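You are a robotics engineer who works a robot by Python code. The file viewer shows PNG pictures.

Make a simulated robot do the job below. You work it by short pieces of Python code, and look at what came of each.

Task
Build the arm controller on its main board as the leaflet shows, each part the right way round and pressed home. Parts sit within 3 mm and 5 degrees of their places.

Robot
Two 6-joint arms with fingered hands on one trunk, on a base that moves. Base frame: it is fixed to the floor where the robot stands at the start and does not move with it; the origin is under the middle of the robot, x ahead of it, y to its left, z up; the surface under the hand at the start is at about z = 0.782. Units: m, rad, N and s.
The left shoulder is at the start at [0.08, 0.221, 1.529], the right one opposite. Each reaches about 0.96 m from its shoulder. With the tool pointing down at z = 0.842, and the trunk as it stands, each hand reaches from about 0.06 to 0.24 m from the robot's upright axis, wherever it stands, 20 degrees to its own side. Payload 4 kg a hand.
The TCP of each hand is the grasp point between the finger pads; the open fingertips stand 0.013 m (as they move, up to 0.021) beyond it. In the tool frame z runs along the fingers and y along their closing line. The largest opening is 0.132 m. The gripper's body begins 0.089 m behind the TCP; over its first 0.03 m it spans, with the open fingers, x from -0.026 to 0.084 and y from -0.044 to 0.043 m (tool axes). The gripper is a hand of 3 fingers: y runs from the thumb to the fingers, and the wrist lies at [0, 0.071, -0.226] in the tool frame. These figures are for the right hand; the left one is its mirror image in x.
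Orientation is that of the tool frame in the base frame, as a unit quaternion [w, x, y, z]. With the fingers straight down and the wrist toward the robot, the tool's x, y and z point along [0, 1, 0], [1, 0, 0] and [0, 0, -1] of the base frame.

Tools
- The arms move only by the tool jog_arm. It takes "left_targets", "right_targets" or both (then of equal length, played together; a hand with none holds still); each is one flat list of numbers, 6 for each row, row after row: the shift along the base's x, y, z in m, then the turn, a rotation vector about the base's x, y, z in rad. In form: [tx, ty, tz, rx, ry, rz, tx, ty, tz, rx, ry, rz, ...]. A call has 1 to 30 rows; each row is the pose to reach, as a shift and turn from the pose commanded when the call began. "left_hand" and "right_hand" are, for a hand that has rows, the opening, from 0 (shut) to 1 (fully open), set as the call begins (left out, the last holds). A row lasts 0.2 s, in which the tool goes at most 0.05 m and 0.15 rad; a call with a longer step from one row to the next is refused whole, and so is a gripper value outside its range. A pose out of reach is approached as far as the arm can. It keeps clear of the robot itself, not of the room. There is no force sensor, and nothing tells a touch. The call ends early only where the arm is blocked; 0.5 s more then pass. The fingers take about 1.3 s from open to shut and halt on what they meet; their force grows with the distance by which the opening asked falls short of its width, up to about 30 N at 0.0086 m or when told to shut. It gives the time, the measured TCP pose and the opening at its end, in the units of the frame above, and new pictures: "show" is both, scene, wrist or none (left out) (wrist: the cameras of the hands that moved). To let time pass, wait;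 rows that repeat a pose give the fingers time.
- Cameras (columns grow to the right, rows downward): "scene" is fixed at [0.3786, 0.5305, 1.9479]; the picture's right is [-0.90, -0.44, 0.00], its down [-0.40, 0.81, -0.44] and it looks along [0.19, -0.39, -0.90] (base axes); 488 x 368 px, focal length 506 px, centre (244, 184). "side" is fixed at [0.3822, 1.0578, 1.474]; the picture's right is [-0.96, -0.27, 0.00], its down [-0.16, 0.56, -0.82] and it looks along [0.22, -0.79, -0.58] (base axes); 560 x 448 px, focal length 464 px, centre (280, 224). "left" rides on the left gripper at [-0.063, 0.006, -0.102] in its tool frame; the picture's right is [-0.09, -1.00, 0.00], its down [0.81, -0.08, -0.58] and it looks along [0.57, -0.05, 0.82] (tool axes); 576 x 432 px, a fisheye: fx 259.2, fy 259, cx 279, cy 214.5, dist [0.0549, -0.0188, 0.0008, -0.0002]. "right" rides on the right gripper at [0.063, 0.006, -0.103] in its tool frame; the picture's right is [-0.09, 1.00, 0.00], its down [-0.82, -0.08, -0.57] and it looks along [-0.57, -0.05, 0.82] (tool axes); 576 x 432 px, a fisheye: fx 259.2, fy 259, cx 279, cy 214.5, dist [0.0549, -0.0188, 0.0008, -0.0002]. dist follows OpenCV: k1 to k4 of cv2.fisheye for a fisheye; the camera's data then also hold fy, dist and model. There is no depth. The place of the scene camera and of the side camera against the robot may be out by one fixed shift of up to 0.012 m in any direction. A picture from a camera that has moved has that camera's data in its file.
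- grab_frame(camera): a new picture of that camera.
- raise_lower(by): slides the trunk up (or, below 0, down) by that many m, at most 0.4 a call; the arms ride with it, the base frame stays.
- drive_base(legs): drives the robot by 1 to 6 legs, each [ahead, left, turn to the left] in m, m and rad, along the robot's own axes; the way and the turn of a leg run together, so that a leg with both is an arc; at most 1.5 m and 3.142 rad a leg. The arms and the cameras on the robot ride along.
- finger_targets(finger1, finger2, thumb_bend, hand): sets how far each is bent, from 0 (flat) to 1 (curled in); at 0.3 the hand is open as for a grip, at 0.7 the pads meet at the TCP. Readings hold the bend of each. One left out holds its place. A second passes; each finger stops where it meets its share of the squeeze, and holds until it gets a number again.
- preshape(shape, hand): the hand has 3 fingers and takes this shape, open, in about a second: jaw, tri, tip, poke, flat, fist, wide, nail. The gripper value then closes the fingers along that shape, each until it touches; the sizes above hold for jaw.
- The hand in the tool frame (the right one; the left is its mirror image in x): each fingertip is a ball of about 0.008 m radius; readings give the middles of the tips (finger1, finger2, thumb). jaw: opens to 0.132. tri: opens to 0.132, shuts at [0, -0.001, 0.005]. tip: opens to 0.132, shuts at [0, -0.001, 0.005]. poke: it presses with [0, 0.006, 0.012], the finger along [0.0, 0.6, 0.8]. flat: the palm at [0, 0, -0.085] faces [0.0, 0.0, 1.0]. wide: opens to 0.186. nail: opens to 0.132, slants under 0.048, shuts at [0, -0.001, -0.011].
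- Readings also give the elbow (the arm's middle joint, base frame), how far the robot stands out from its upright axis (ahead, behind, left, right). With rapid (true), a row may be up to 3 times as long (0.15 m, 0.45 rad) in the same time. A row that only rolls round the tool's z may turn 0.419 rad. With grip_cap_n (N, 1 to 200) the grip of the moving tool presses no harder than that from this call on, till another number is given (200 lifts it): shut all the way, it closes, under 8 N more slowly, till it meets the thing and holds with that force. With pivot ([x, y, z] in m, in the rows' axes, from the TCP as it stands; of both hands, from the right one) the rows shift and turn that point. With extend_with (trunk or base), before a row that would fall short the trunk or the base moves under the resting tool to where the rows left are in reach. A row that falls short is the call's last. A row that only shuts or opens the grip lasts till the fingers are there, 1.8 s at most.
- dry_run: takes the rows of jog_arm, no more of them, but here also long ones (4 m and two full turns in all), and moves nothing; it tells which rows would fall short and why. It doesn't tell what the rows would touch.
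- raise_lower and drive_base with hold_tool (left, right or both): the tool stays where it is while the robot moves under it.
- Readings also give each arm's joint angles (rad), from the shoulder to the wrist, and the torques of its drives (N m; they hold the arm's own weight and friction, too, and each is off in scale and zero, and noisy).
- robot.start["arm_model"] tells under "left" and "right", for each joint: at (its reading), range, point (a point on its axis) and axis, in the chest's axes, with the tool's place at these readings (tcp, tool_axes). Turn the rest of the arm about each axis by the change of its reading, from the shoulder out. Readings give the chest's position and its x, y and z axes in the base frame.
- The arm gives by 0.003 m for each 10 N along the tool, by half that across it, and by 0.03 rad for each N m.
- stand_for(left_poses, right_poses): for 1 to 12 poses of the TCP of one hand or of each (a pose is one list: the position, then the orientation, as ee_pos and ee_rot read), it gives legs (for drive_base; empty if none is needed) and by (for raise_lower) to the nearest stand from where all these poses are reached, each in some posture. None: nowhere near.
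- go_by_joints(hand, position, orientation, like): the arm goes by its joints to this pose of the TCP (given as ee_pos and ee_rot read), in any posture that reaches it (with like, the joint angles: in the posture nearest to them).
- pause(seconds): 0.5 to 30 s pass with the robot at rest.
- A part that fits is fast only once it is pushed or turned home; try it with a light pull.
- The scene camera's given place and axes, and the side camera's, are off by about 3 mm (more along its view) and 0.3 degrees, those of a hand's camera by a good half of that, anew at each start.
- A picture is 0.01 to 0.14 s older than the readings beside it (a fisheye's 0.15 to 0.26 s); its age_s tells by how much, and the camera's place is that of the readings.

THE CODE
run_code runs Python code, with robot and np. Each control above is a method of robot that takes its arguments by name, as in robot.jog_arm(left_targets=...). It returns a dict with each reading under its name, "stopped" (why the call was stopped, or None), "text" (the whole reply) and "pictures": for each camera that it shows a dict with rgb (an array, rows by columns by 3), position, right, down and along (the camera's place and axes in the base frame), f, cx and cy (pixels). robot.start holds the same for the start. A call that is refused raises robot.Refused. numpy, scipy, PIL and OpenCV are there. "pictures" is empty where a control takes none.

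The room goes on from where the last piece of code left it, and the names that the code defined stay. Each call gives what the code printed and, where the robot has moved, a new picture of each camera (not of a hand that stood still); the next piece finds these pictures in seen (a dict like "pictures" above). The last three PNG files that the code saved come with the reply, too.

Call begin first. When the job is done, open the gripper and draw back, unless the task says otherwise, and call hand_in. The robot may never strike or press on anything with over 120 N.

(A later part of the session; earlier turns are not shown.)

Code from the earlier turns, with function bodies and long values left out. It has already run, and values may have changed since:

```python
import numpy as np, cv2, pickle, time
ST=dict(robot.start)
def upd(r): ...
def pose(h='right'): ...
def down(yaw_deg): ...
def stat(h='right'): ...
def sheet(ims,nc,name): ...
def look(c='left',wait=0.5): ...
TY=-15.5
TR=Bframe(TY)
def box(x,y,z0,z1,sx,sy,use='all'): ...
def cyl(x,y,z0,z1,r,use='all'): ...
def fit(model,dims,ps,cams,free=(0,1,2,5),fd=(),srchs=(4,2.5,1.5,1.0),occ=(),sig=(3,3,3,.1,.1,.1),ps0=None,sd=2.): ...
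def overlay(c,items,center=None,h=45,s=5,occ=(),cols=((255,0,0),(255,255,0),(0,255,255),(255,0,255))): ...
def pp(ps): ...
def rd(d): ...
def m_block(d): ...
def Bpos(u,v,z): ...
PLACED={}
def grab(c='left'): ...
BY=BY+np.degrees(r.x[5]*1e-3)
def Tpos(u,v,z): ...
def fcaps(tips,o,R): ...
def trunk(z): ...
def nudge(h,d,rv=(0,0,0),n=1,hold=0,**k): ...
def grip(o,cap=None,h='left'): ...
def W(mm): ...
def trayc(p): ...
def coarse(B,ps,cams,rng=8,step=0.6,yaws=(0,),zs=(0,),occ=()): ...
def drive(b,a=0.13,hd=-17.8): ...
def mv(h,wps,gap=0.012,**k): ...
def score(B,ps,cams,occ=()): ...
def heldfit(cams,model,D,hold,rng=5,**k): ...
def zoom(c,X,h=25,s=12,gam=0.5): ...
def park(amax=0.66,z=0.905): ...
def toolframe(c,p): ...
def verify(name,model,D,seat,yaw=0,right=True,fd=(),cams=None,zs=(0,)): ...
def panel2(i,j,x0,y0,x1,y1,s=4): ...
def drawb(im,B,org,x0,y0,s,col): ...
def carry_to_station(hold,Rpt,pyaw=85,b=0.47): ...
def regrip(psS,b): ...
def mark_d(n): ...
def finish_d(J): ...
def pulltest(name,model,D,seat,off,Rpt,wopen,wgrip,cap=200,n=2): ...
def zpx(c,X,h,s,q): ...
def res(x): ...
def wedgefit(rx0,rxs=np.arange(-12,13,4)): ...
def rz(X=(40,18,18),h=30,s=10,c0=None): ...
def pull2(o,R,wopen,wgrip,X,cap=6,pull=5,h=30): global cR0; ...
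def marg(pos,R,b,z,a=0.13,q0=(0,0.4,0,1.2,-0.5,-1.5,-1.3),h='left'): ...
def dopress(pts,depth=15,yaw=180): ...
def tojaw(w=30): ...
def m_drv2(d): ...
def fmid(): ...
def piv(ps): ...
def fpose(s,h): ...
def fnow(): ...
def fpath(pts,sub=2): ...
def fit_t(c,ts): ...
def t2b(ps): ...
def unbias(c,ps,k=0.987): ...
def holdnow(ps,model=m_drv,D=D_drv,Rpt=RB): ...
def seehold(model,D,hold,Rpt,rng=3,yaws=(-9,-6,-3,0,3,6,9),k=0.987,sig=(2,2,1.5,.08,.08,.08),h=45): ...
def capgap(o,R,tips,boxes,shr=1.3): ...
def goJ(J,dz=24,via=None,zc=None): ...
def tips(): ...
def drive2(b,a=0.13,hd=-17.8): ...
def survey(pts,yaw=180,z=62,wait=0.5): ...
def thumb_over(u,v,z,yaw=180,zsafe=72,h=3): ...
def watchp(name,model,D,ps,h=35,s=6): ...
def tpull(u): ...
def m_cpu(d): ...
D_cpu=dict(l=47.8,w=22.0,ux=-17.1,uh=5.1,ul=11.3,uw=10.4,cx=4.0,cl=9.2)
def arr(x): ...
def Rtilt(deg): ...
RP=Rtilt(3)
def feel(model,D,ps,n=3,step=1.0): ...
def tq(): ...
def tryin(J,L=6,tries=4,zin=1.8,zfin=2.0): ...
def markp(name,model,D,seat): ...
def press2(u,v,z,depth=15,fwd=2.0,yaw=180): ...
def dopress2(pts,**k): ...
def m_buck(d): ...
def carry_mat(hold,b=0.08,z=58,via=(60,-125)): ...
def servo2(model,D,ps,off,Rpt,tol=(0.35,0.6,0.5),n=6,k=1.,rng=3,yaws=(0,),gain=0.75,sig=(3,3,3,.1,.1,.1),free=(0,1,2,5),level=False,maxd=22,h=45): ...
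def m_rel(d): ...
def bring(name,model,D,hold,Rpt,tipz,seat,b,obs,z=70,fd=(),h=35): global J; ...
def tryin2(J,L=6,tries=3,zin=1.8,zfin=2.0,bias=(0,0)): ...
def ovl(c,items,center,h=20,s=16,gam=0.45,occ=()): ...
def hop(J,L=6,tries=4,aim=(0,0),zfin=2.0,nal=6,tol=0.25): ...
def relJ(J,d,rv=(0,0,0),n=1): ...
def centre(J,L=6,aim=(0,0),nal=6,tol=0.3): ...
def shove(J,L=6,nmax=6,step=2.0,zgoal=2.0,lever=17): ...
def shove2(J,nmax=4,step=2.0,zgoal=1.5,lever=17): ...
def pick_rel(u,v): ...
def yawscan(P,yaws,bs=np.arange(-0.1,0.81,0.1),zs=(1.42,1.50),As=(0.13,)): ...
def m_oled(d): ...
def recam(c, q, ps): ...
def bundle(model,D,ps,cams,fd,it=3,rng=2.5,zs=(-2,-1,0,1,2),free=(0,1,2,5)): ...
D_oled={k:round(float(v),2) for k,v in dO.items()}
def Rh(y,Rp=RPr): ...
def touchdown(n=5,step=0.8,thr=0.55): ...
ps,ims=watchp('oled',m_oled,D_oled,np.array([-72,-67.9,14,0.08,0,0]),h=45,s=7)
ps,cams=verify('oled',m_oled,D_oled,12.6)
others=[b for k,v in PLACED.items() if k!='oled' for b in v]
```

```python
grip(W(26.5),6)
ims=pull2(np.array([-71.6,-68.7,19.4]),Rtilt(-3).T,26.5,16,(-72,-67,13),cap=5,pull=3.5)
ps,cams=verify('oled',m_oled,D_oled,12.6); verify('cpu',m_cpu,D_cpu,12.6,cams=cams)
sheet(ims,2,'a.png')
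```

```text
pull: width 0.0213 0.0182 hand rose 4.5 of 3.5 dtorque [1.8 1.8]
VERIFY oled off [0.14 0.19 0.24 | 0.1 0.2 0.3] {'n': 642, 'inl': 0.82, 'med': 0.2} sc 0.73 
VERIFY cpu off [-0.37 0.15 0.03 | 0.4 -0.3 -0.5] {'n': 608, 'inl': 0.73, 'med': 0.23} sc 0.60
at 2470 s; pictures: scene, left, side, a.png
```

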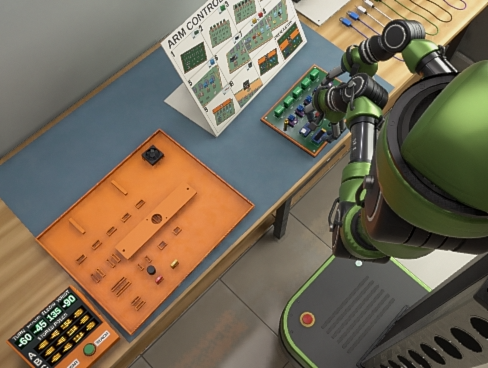

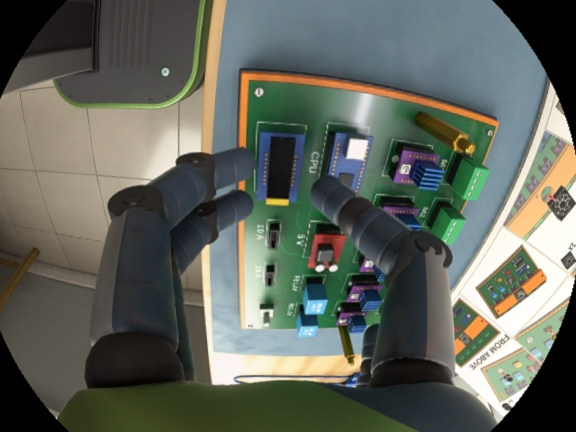

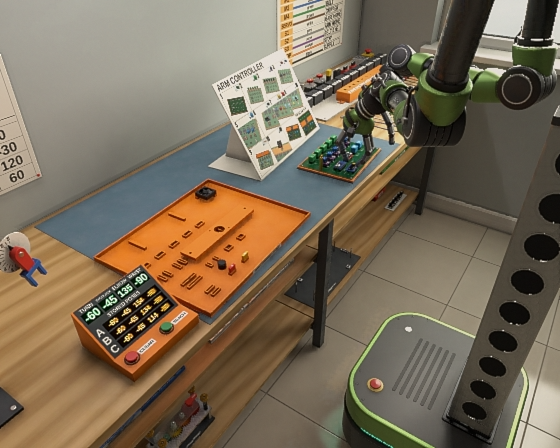

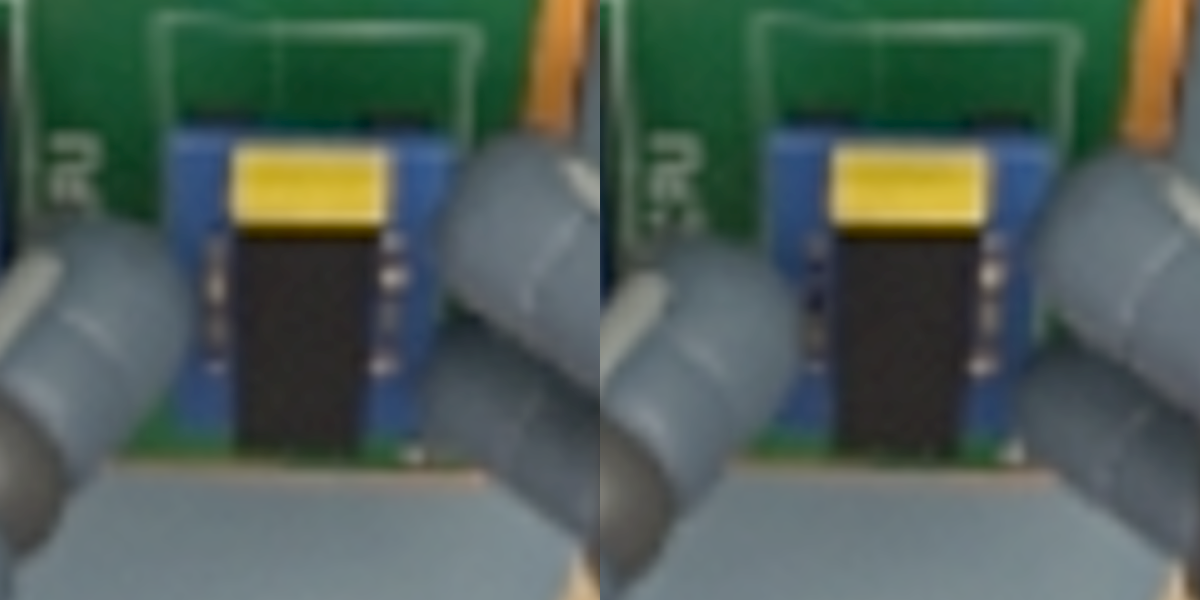

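```python
p,R=pose('left'); mv('left',[(Bpos(-72,-68,125),down(BY-180))],step=0.02,hand=W(70)); 
park(); drive(0.52); trunk(1.48)
FC=[]
for (u,v,z,yaw) in [(-30,-120,65,-180),(-75,-115,65,-180),(-110,-115,60,-180),(-60,-155,60,-180),(-60,-70,60,-180),(-10,-120,55,-180),(-70,-120,55,-150)]:
    P=Tpos(u,v,z); m,q=marg(P,down(TY+yaw),0.52,1.48,q0=ST['left_joint angles']); print(m,end=' ')
    if m<0.1: continue
    mv('left',[(P,down(TY+yaw))],step=0.025); FC.append(trayc(look()))
sheet([zoom(c,np.array([-60,-112,12.]),h=75,s=3,gam=0.7) for c in FC],4,'a.png'); stat()
```

```text
base [  0.13    0.515 -17.533] None
0.76 0.66 0.59 0.77 0.64 0.81 0.64 right [0.6096 0.1128 0.9031] yaw 176.8 z [ 0.011   0.2426 -0.9701] w 0.1312 q [ 0.25  -0.241  0.     1.972  0.525 -1.213  2.676] chest [0.2802, 0.4502, 1.48] t 2487.9
at 2488 s; pictures: scene, right, left, side, a.png
```

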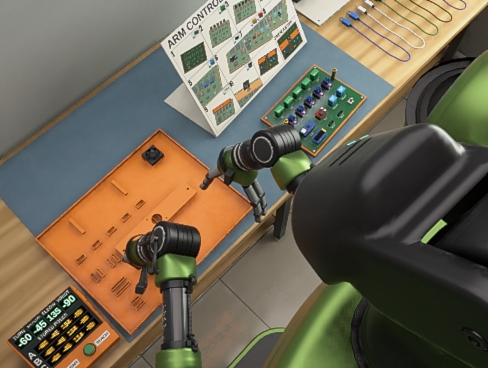

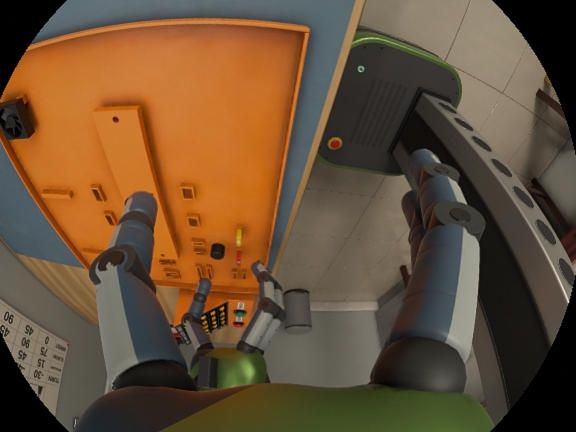

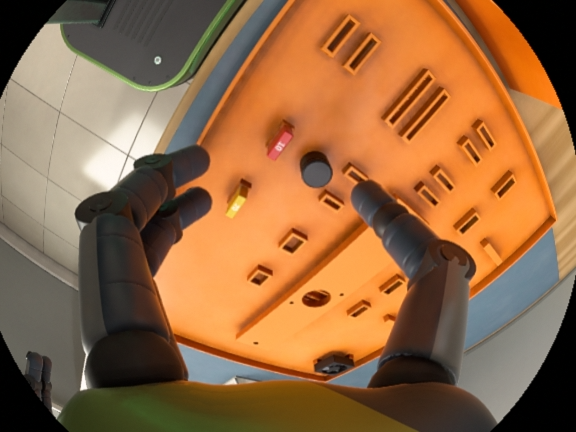

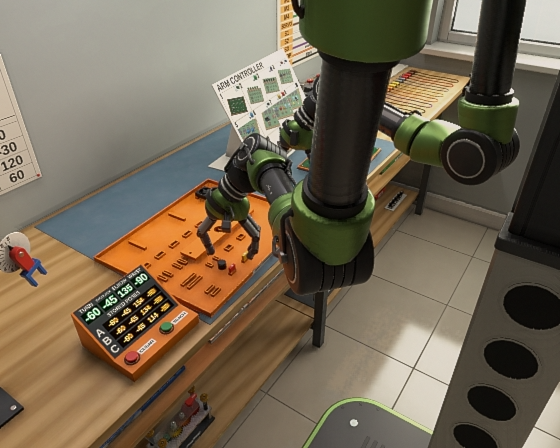

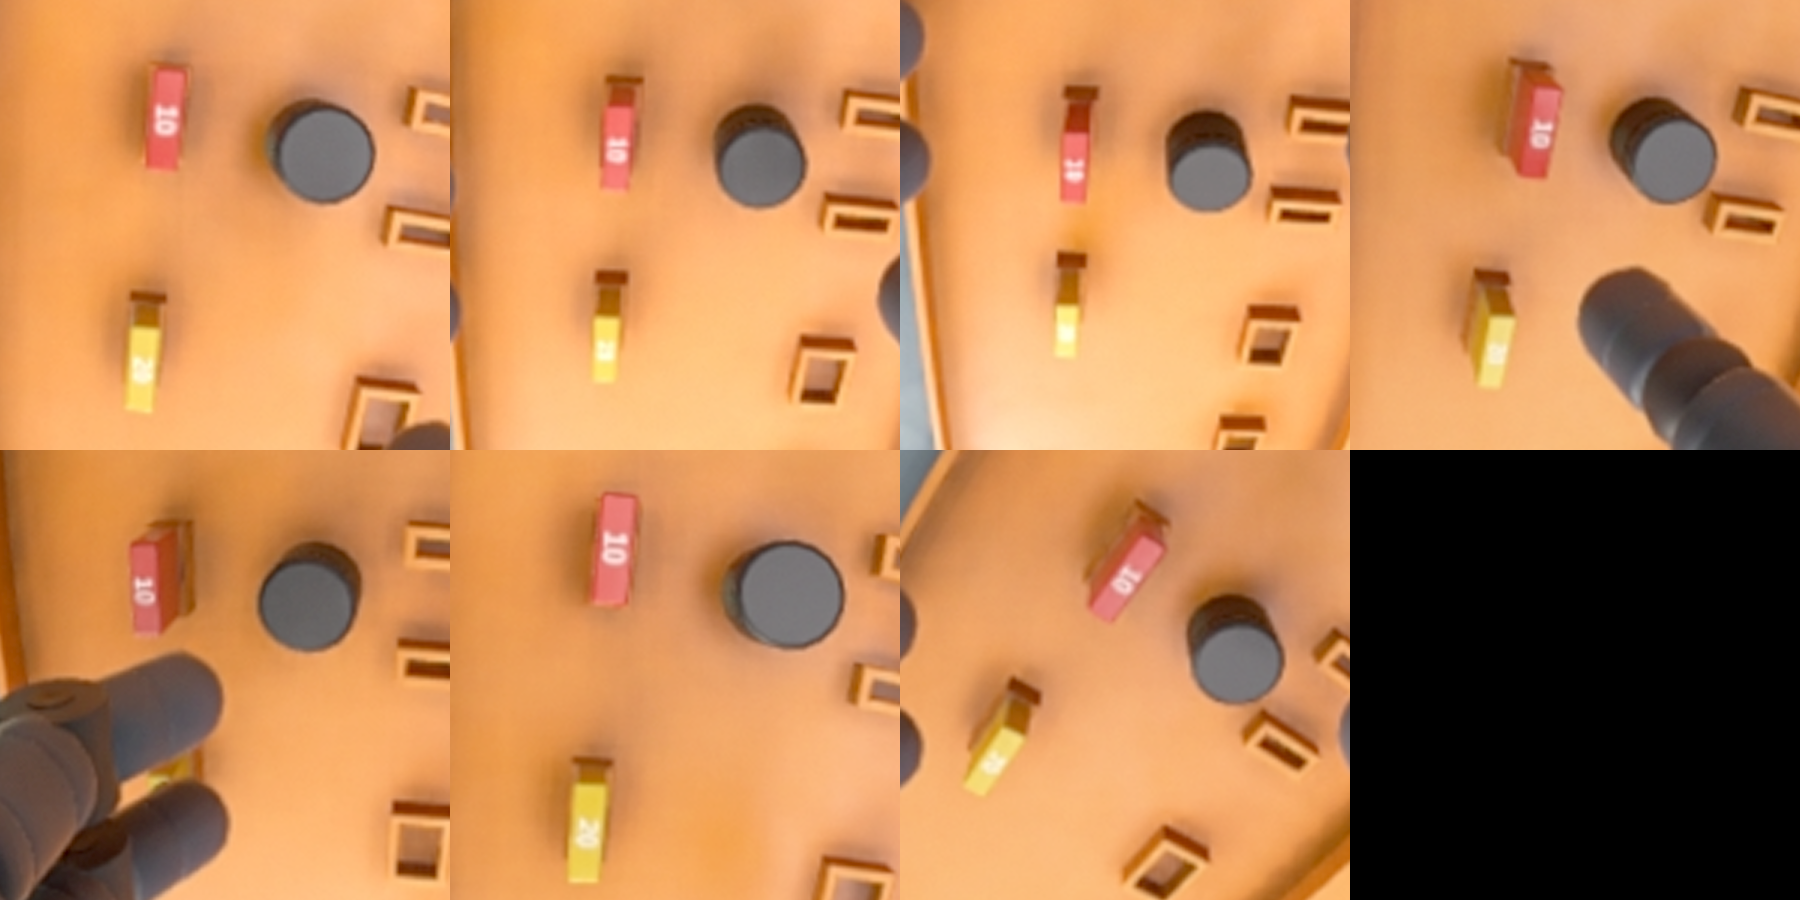

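```python
def m_sc(d):
    B=[]
    for x,y in((0,0),(d['yx'],d['yy'])):
        B+=[box(x,y,-d['h'],0,d['l'],d['w']),box(x,y,-d['H'],-d['H']+d['hh'],d['hl'],d['hw'],'nobot')]
    B+=[cyl(d['kx'],d['ky'],-d['H'],-d['H']+d['kh'],d['kr'],'top')]
    return B
D0=dict(yx=48,yy=0,h=12,l=19,w=5.5,H=21,hh=6,hl=18.5,hw=7,kx=3,ky=28,kh=18,kr=9)
ps=np.array([-79,-123,20,0,0,0.])
c=FC[0]
p=coarse(m_block(D0),ps,FC,6,0.7,zs=(-3,0,3,6)); q,d,inf=fit(m_block,D0,p,FC,fd=('l','w','h')); print(pp(q),rd({k:d[k] for k in 'lwh'}),inf); psR=q
p=coarse(m_block(D0),ps+[48,0,0,0,0,0],FC,6,0.7,zs=(-3,0,3,6)); q,d,inf=fit(m_block,D0,p,FC,fd=('l','w','h')); print(pp(q),rd({k:d[k] for k in 'lwh'}),inf); psY=q
def m_kn(d): return [cyl(0,0,-d['kh'],0,d['kr'],'top')]
p=coarse(m_kn(D0),ps+[3,28,-2,0,0,0],FC,6,0.7,zs=(-3,0,3,6)); q,d,inf=fit(m_kn,D0,p,FC,fd=('kr',),free=(0,1,2)); print(pp(q),d['kr'],inf); psK=q
sheet([overlay(c,[(m_block(D0),psR),(m_block(D0),psY),(m_kn(d),psK)],center=np.array([-60,-112,12.]),h=70,s=4) for c in FC[:6]],3,'a.png')
```

```text
[-80.39 -125.51 20.23 | 0.0 0.0 1.4] {'l': 18.15, 'w': 4.94, 'h': 14.95} {'n': 600, 'inl': 0.56, 'med': 0.32}
[-30.08 -125.64 19.77 | 0.0 0.0 0.5] {'l': 18.81, 'w': 5.26, 'h': 15.17} {'n': 626, 'inl': 0.61, 'med': 0.31}
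[-76.38 -94.54 14.95 | 0.0 0.0 0.0] 9.088903762140562 {'n': 447, 'inl': 0.59, 'med': 0.36}
at 2488 s; pictures: a.png
```

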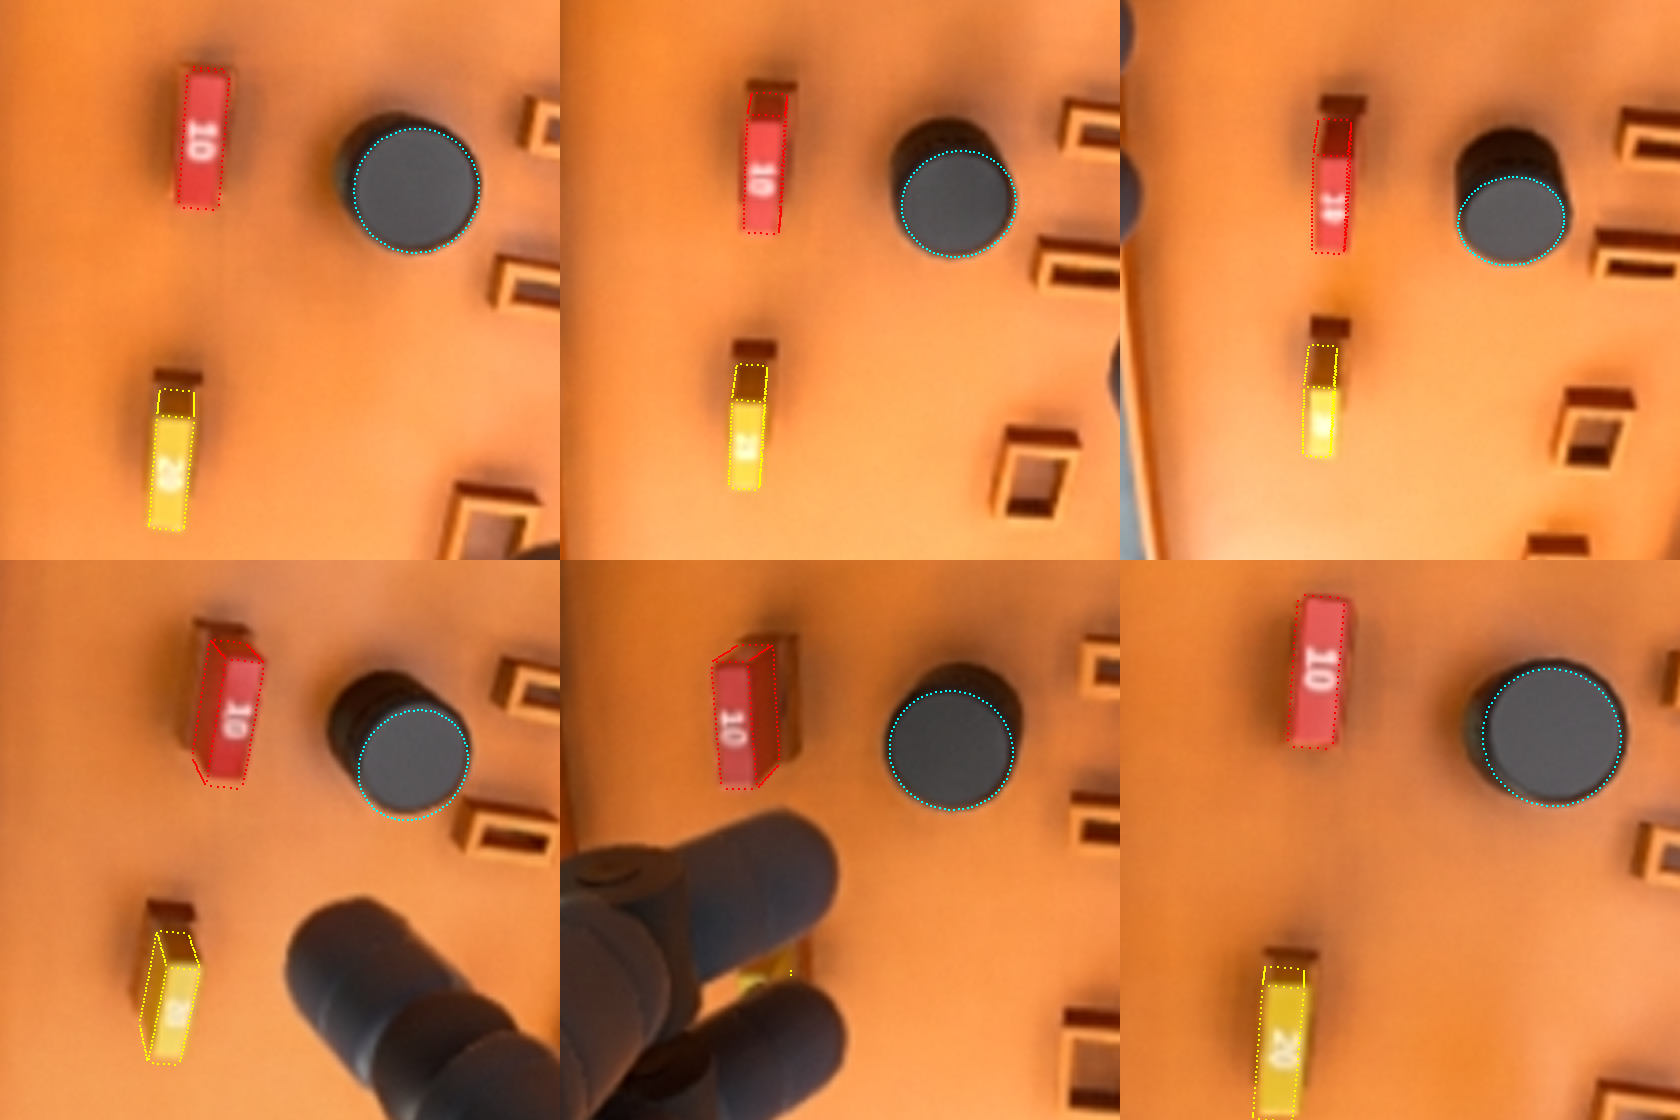

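```python
D0=dict(l=19,w=5.2,h=14)
dF,cs,q=bundle(m_block,D0,np.array([-80.4,-125.5,20.2,0,0,0.02]),FC,('w','h'),it=2,rng=1.5,zs=(0,),free=(0,1,5))
dF2,cs2,q2=bundle(m_block,D0,np.array([-30.1,-125.6,20.0,0,0,0.01]),[FC[i] for i in(0,1,2,3,5,6)],('w','h'),it=2,rng=1.5,zs=(0,),free=(0,1,5))
sheet([ovl(c,[(m_block(dF),q)],q[:3]-[0,0,7],h=24,s=10,gam=0.7) for c in cs[1:5]]+[ovl(c,[(m_block(dF2),q2)],q2[:3]-[0,0,7],h=24,s=10,gam=0.7) for c in (cs2[1],cs2[2],cs2[3],cs2[5])],4,'a.png')
```

```text
[-79.70 -126.24 20.20 | 0.0 0.0 -0.0] {'n': 45, 'inl': 0.54, 'med': 0.28}
   [-79.32 -126.07 20.20 | 0.0 0.0 -2.1] {'n': 113, 'inl': 0.75, 'med': 0.17}
   [-80.59 -125.26 20.20 | 0.0 0.0 -2.2] {'n': 90, 'inl': 0.69, 'med': 0.23}
   [-80.99 -125.35 20.20 | 0.0 0.0 1.4] {'n': 112, 'inl': 0.67, 'med': 0.28}
   [-80.14 -125.82 20.20 | 0.0 0.0 -0.4] {'n': 114, 'inl': 0.86, 'med': 0.17}
   [-80.72 -125.01 20.20 | 0.0 0.0 2.3] {'n': 41, 'inl': 0.62, 'med': 0.23}
   [-79.37 -125.59 20.20 | 0.0 0.0 2.0] {'n': 112, 'inl': 0.69, 'med': 0.24}
[-80.39 -125.50 20.20 | 0.0 0.0 1.1] {'l': 19.0, 'w': 5.18, 'h': 14.47} {'n': 637, 'inl': 0.71, 'med': 0.22}
   [-80.38 -125.50 20.20 | 0.0 0.0 1.1] {'n': 44, 'inl': 0.54, 'med': 0.28}
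   [-80.35 -125.50 20.20 | 0.0 0.0 1.1] {'n': 117, 'inl': 0.76, 'med': 0.16}
   [-79.96 -125.49 20.20 | 0.0 0.0 1.2] {'n': 88, 'inl': 0.75, 'med': 0.23}
   [-80.33 -125.46 20.20 | 0.0 0.0 1.2] {'n': 115, 'inl': 0.67, 'med': 0.24}
   [-80.33 -125.56 20.20 | 0.0 0.0 1.2] {'n': 118, 'inl': 0.87, 'med': 0.17}
   [-80.41 -125.48 20.20 | 0.0 0.0 1.2] {'n': 41, 'inl': 0.62, 'med': 0.25}
   [-80.37 -125.47 20.20 | 0.0 0.0 1.0] {'n': 113, 'inl': 0.71, 'med': 0.23}
[-80.39 -125.50 20.20 | 0.0 0.0 1.1] {'l': 19.0, 'w': 5.19, 'h': 14.77} {'n': 633, 'inl': 0.73, 'med': 0.21}
   [-30.19 -125.83 20.00 | 0.0 0.0 -0.0] {'n': 93, 'inl': 0.89, 'med': 0.19}
   [-30.17 -125.67 20.00 | 0.0 0.0 -0.0] {'n': 119, 'inl': 0.86, 'med': 0.19}
   [-30.54 -124.81 20.00 | 0.0 0.0 -0.1] {'n': 118, 'inl': 0.87, 'med': 0.21}
   [-31.52 -125.61 20.00 | 0.0 0.0 0.6] {'n': 114, 'inl': 0.88, 'med': 0.18}
   [-30.89 -125.00 20.00 | 0.0 0.0 -0.5] {'n': 96, 'inl': 0.78, 'med': 0.26}
   [-30.43 -125.90 20.00 | 0.0 0.0 0.3] {'n': 118, 'inl': 0.91, 'med': 0.2}
[-30.01 -125.59 20.00 | 0.0 0.0 0.6] {'l': 19.0, 'w': 5.2, 'h': 14.64} {'n': 674, 'inl': 0.88, 'med': 0.19}
   [-30.11 -125.60 20.00 | 0.0 0.0 0.6] {'n': 95, 'inl': 0.92, 'med': 0.19}
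   [-30.07 -125.60 20.00 | 0.0 0.0 0.6] {'n': 122, 'inl': 0.89, 'med': 0.19}
   [-29.93 -125.61 20.00 | 0.0 0.0 0.6] {'n': 120, 'inl': 0.87, 'med': 0.19}
   [-29.94 -125.59 20.00 | 0.0 0.0 0.5] {'n': 119, 'inl': 0.89, 'med': 0.19}
   [-30.02 -125.59 20.00 | 0.0 0.0 0.5] {'n': 99, 'inl': 0.78, 'med': 0.23}
   [-29.92 -125.56 20.00 | 0.0 0.0 0.6] {'n': 121, 'inl': 0.95, 'med': 0.15}
[-30.08 -125.60 20.00 | 0.0 0.0 0.6] {'l': 19.0, 'w': 5.2, 'h': 14.77} {'n': 676, 'inl': 0.88, 'med': 0.19}
at 2488 s; pictures: a.png
```

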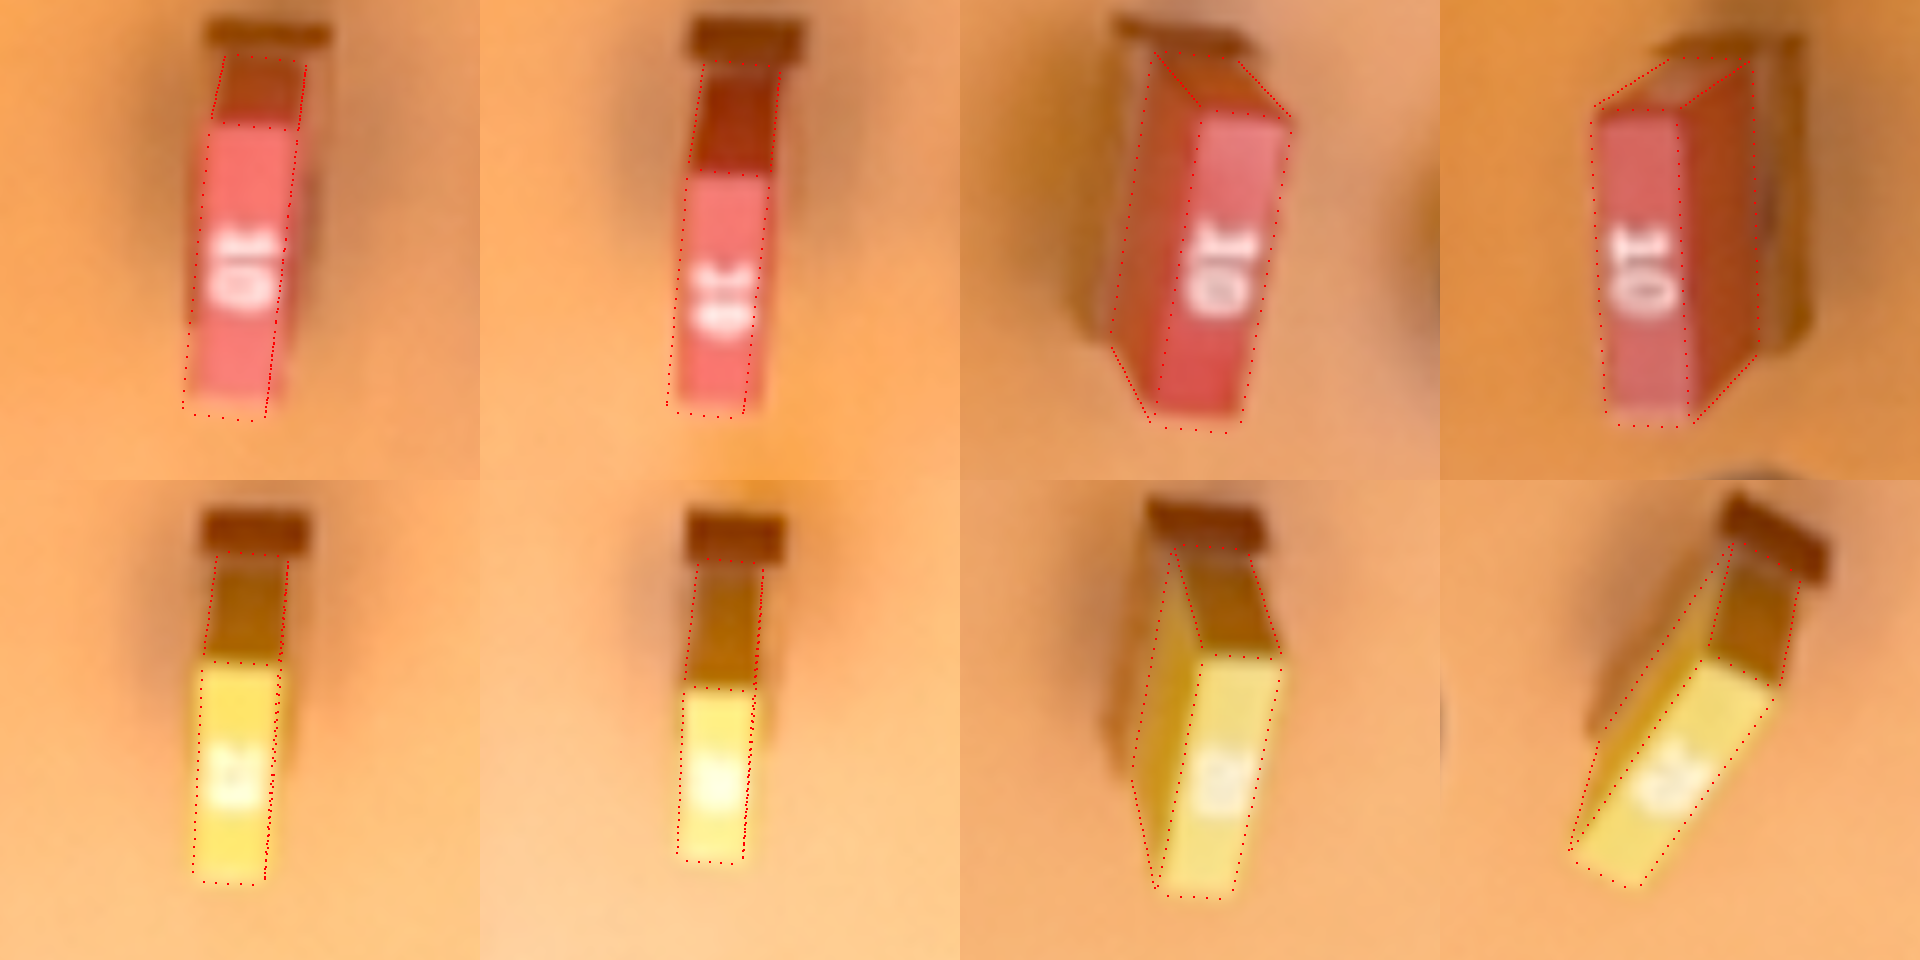

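```python
D_fus=dict(l=19.0,w=5.3,h=14.7)
def m_fus(d): return [box(0,0,-d['h'],0,d['l'],d['w']),box(0,0,-d['h']-6,-d['h'],14.3,2.6,'notop')]
offF=np.array([-0.6,-0.5,-1.5])
def near_fuse(u,v,z=20.0):
    ps=np.array([u,v,z,0,0,0.]); R=TR@RP.T; tcp=Tpos(*ps[:3])-R@offF/1000; p,R0=pose('left')
    mv('left',[(tcp*[1,1,0]+[0,0,max(p[2],tcp[2]+0.04)],R),(tcp+[0,0,0.022],R)],hand=W(15),step=0.02)
    hold,im0,ps=servo2(m_block,D_fus,ps,offF+[0,0,18],RP,tol=(0.8,0.6,2),rng=4,free=(0,1,5),h=27)
    hold,im,ps=servo2(m_block,D_fus,ps,offF,RP,tol=(0.4,0.6,0.8),n=6,free=(0,1,5),h=27)
    print(tips(),hold[0].round(2)); sheet([im0,im],2,'a.png'); return hold,ps
hold,ps=near_fuse(-30.1,-125.6)
```

```text
servo 1 [-30.85 -125.01 20.00 | 0.0 0.0 -0.7] err [ 0.14  0.1  -0.79] [ 0.1 -0.1  0.3] {'n': 87, 'inl': 0.7, 'med': 0.33}
servo 2 [-29.61 -124.85 20.00 | 0.0 0.0 -0.4] err [-0.03  0.03  0.57] [ 0.1  0.1 -0.2] {'n': 86, 'inl': 0.71, 'med': 0.19}
[[14.5, 4.9], [15.3, 5.0], [-17.1, 3.6]] [-0.62 -0.47 -0.93]
at 2495 s; pictures: scene, left, side, a.png
```

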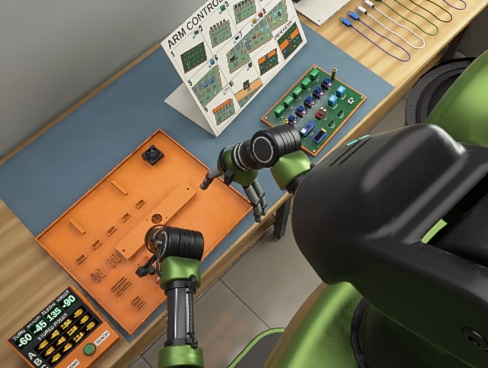

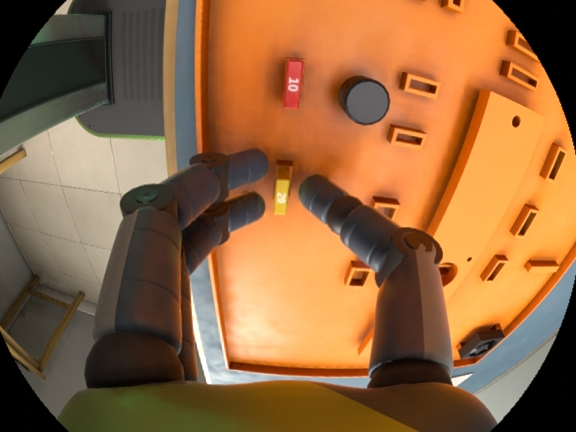

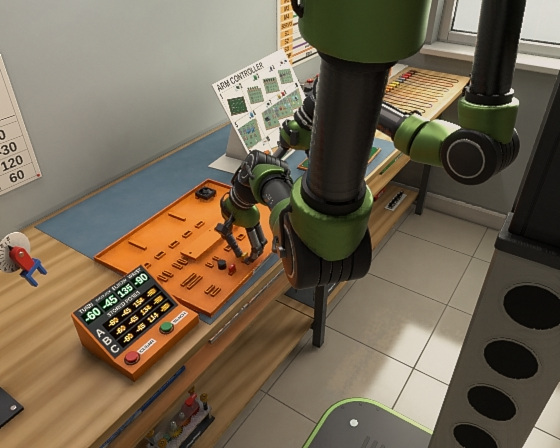

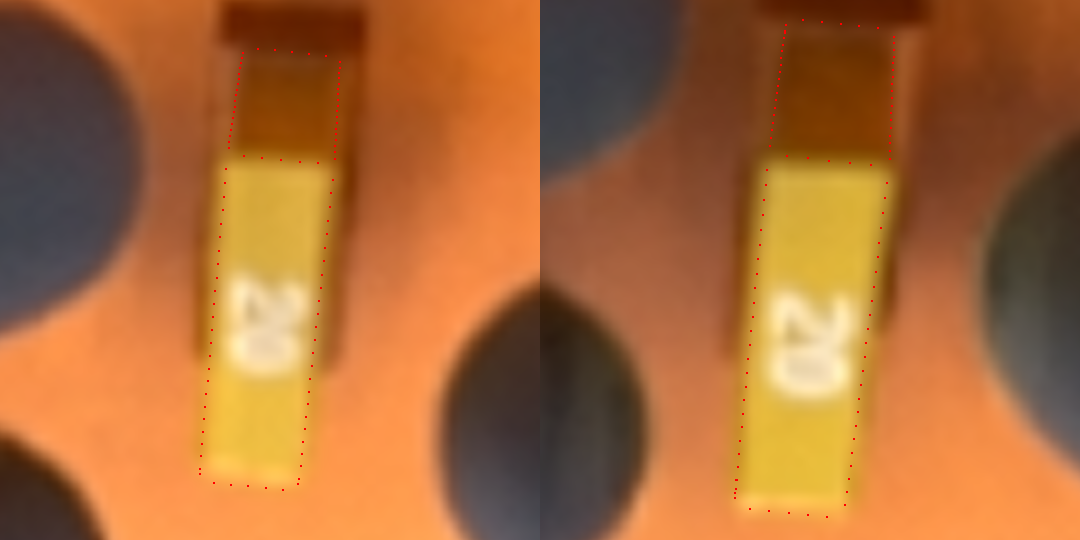

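```python
print(W(0.8),W(0),W(5))
grip(W(0.8),200); upd(robot.pause(seconds=0.7)); print(ST['left_grip_width'],tips())
hold,im,q,inf=seehold(m_block,D_fus,hold,RP,k=1,yaws=(-4,0,4),h=27,sig=(2,2,.5,.08,.03,.08))
sheet([im],1,'a.png')
```

```text
0.006060606060606061 0.0 0.03787878787878788
0.002 [[6.8, 4.5], [6.9, 5.4], [-8.5, 3.0]]
held [-28.65 -125.67 20.12 | -0.3 -0.1 -3.4] [0.34 -0.30 0.92 | -0.3 -0.1 -3.2] {'n': 39, 'inl': 0.72, 'med': 0.12, 'sc': 0.63} 0.002 [[-12.2, 6.8, 4.5], [11.8, 6.9, 5.4], [-0.1, -8.5, 3.0]]
at 2498 s; pictures: scene, left, side, a.png
```

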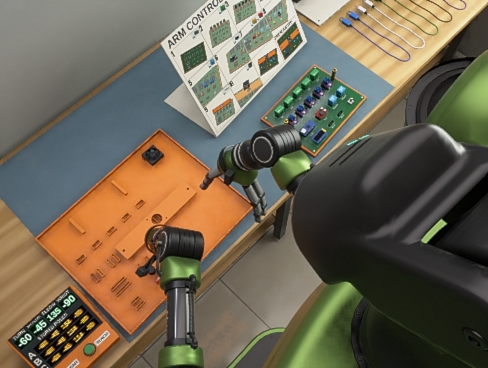

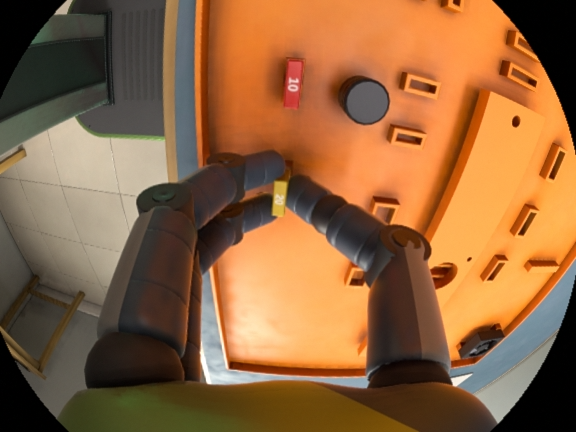

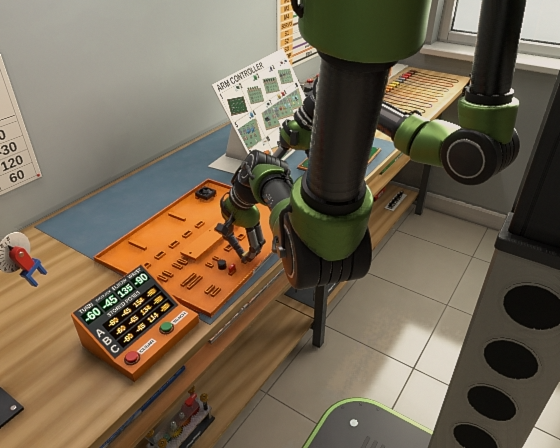

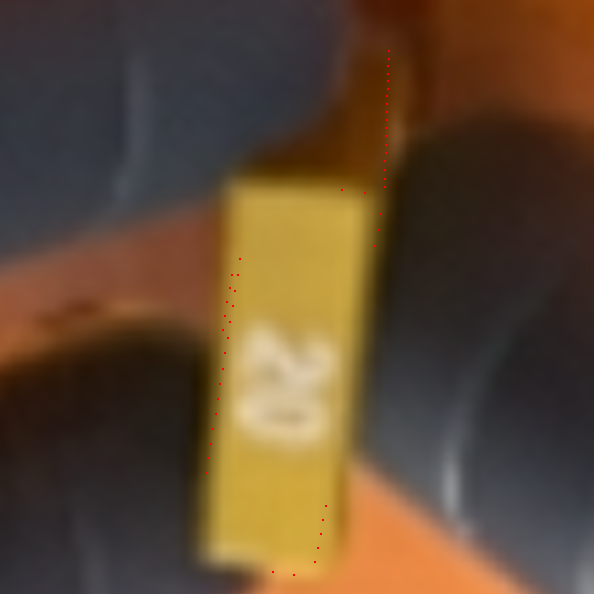

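```python
nudge('left',[0,0,0.012],n=8); ims=[]
for i in range(2):
    c=trayc(look()); cr=trayc(grab('right')); o,R=toolframe(c,c['raw']); X=o+R@np.array([0,0,6.]); ims+=[zoom(c,X,30,9,0.7),zoom(cr,X,30,9,0.7)]; print(ST['left_grip_width'],tips()); upd(robot.pause(seconds=3))
sheet(ims,2,'a.png')
print(len(c['caps']),[(np.round(a-o,1),np.round(b-o,1),r) for a,b,r in c['caps']])
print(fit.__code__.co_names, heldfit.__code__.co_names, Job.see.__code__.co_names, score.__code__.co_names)
```

```text
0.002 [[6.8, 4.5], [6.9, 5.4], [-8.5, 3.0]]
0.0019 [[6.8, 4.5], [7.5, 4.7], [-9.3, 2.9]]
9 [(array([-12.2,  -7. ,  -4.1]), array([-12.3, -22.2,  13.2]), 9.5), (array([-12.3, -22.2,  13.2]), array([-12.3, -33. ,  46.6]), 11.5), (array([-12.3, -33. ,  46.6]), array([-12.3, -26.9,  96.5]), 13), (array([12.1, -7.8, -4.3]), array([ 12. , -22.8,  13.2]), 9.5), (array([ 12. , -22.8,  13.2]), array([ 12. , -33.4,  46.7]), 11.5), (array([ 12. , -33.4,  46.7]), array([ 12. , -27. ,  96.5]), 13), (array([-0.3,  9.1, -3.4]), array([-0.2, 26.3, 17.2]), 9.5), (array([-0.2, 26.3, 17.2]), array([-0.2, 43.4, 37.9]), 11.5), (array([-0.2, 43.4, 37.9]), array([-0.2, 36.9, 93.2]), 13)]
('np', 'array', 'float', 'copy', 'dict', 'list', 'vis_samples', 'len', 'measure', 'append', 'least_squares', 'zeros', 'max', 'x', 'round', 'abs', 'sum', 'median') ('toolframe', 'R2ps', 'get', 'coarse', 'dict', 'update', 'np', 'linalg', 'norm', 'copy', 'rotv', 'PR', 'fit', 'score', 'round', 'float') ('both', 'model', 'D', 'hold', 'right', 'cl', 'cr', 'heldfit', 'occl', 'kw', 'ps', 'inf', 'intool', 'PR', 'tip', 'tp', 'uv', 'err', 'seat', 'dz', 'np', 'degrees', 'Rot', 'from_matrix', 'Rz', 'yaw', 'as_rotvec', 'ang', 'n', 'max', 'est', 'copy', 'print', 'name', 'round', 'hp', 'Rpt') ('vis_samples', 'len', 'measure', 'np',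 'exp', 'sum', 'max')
at 2507 s; pictures: scene, left, side, a.png
```

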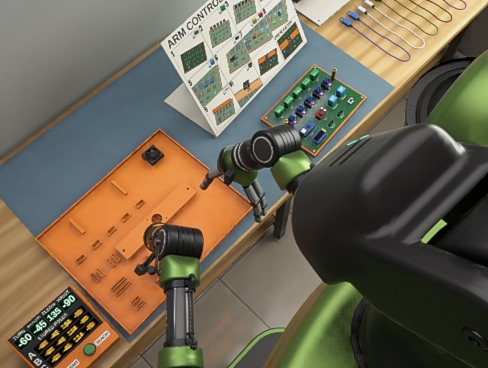

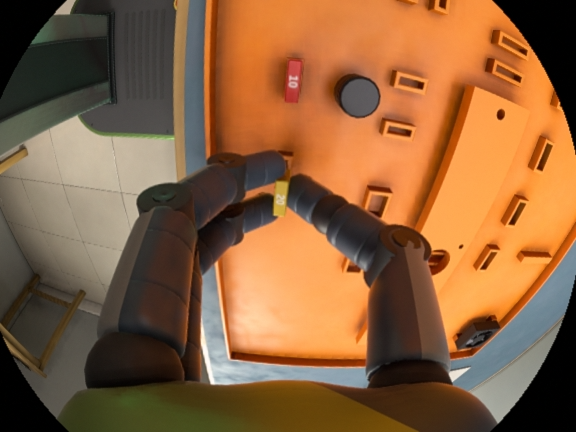

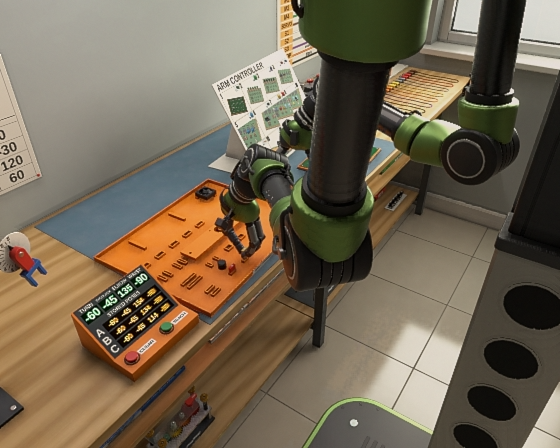

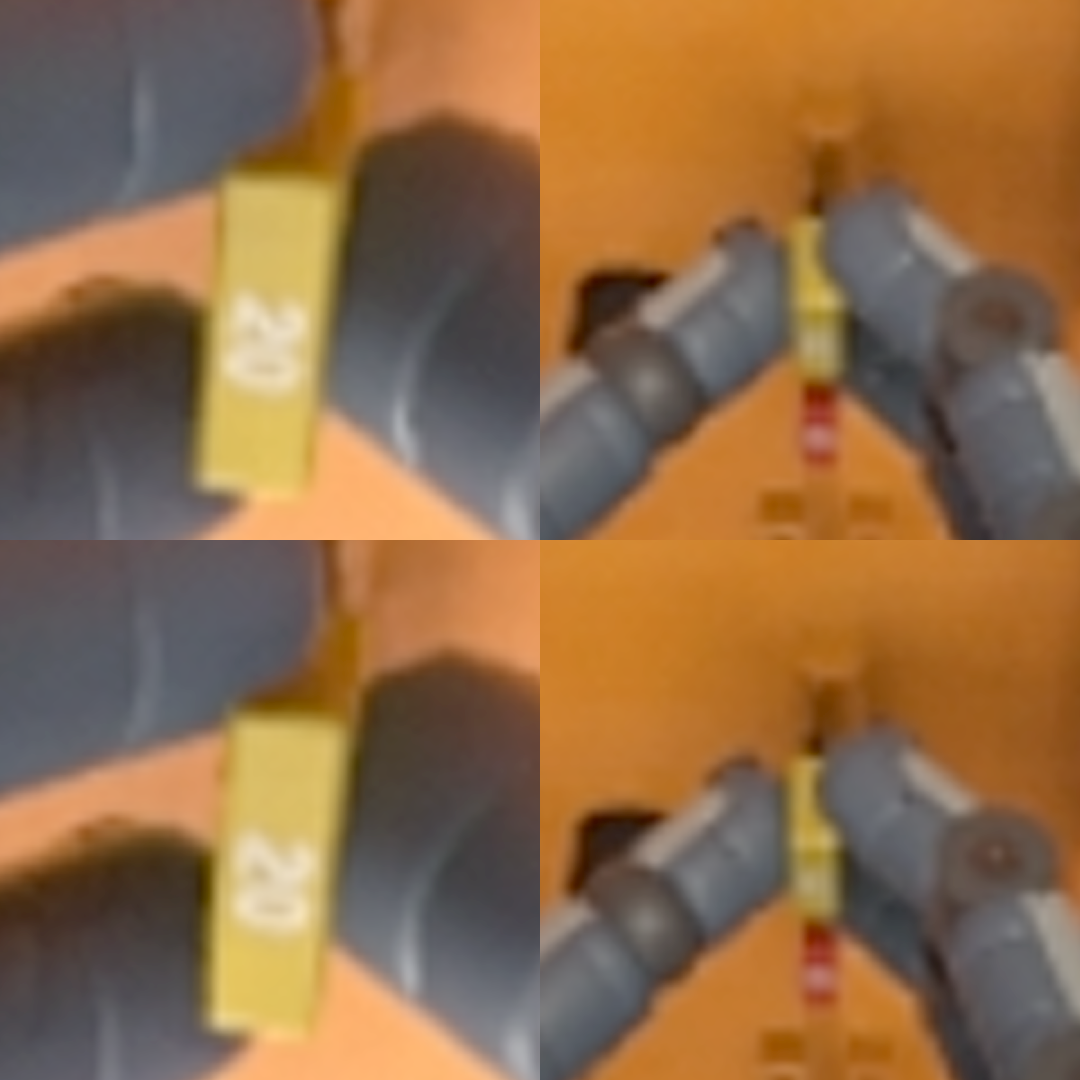

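```python
if '_fc' not in globals(): _fc=fcaps
FR=[7.2]
def fcaps(*a,**k): return [(p,q,FR[0] if r==9.5 else r) for p,q,r in _fc(*a,**k)]
D_fus=dict(l=19.0,w=5.6,h=14.7); ims=[]
for i in range(3):
    hold,im,q,inf=seehold(m_block,D_fus,hold,RP,k=1,yaws=(-4,0,4),h=25,sig=(2,2,.7,.05,.03,.08)); ims.append(im); upd(robot.pause(seconds=3))
sheet(ims,3,'a.png')
```

```text
held [-28.00 -125.37 32.78 | 1.3 -0.1 -0.5] [0.41 0.28 0.88 | 1.3 -0.1 -0.3] {'n': 70, 'inl': 0.69, 'med': 0.32, 'sc': 0.63} 0.0019 [[-12.2, 6.8, 4.5], [12.1, 7.5, 4.7], [-0.3, -9.3, 2.9]]
held [-28.02 -125.23 32.75 | 1.1 -0.3 -1.6] [0.39 0.43 0.85 | 1.1 -0.3 -1.4] {'n': 65, 'inl': 0.83, 'med': 0.19, 'sc': 0.73} 0.0019 [[-12.2, 6.8, 4.5], [12.1, 7.5, 4.7], [-0.3, -9.3, 2.9]]
held [-28.03 -125.25 32.74 | 0.4 -0.4 -2.3] [0.38 0.40 0.84 | 0.4 -0.4 -2.1] {'n': 79, 'inl': 0.8, 'med': 0.23, 'sc': 0.71} 0.0019 [[-12.2, 6.8, 4.5], [12.1, 7.5, 4.7], [-0.3, -9.3, 2.9]]
at 2517 s; pictures: scene, side, a.png
```

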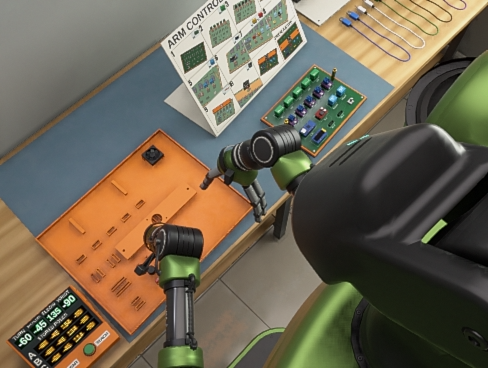

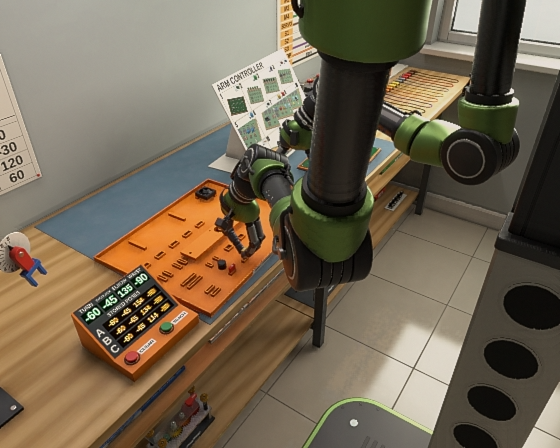

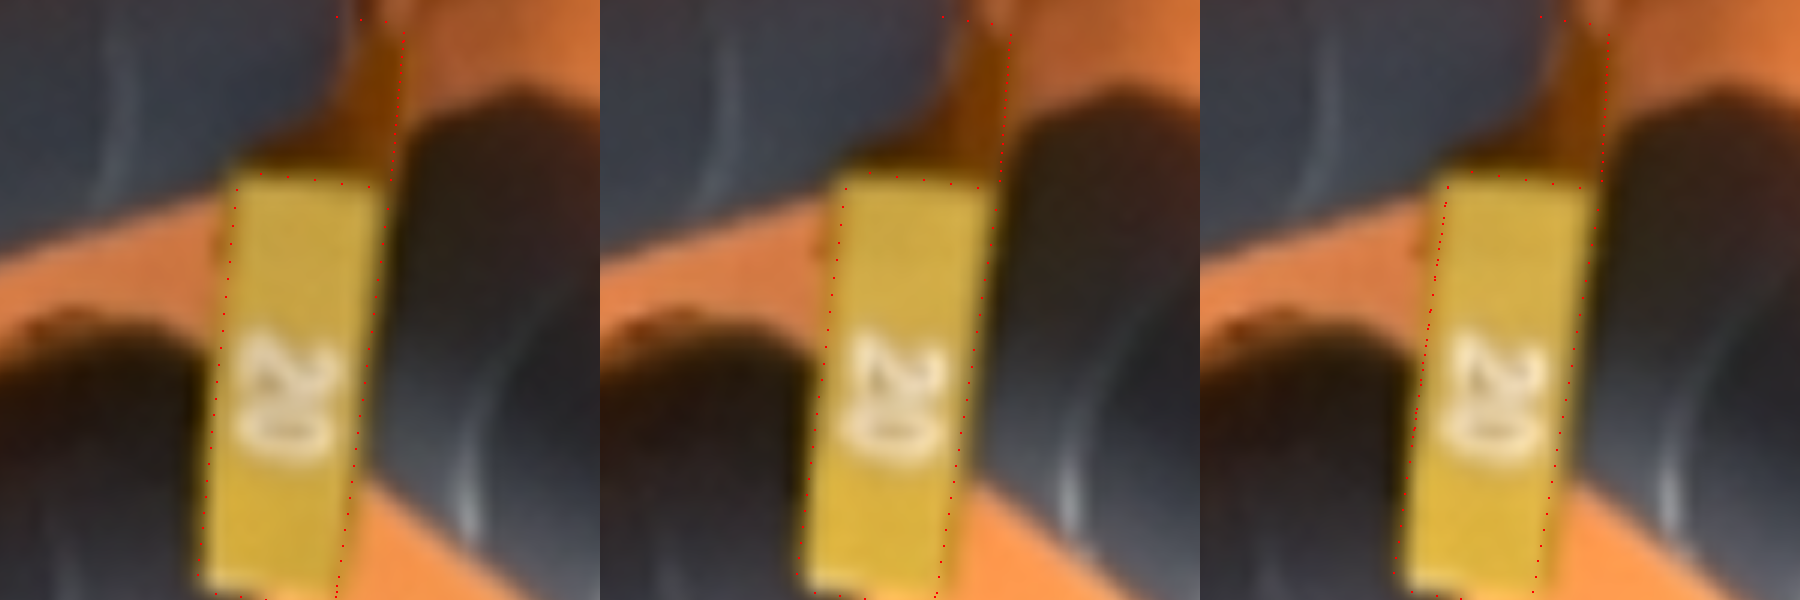

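```python
D_fus=dict(l=19.0,w=6.0,h=14.7)
p,R=pose('left'); mv('left',[(Tpos(0,-125,50),R)],step=0.01); drive2(0.42)
_seehold=seehold
bring('f1',m_fus,D_fus,hold,RP,20.7,22.7,0.04,(26,-62),z=62,fd=('l','w','h'),h=28)
stat()
```

```text
base [  0.129   0.419 -17.819] None tool moved [ 0.8 -2.3  1.3]
base [  0.129   0.039 -18.105] None tool moved [-1.6 -2.9 -0.2]
held [312.17 -98.31 49.82 | -1.5 -1.2 5.0] [2.06 1.72 -1.43 | -0.9 -1.3 1.1] {'n': 77, 'inl': 0.78, 'med': 0.16, 'sc': 0.72} 0.0015 [[-13.3, 7.5, 4.4], [11.9, 6.4, 4.6], [-0.2, -9.8, 4.1]]
Traceback (most recent call last):
  File "code242", line 4, in <module>
    bring('f1',m_fus,D_fus,hold,RP,20.7,22.7,0.04,(26,-62),z=62,fd=('l','w','h'),h=28)
    ~~~~~^^^^^^^^^^^^^^^^^^^^^^^^^^^^^^^^^^^^^^^^^^^^^^^^^^^^^^^^^^^^^^^^^^^^^^^^^^^^^
  File "code183", line 6, in bring
    hold,im,q,inf=seehold(model,D,hold,Rpt,k=1,yaws=(-3,0,3)); assert inf['sc']>0.55 and ST['left_grip_width']>0.002
                                                                      ^^^^^^^^^^^^^^^^^^^^^^^^^^^^^^^^^^^^^^^^^^^^^^
AssertionError
at 2541 s; pictures: scene, right, left, side
```

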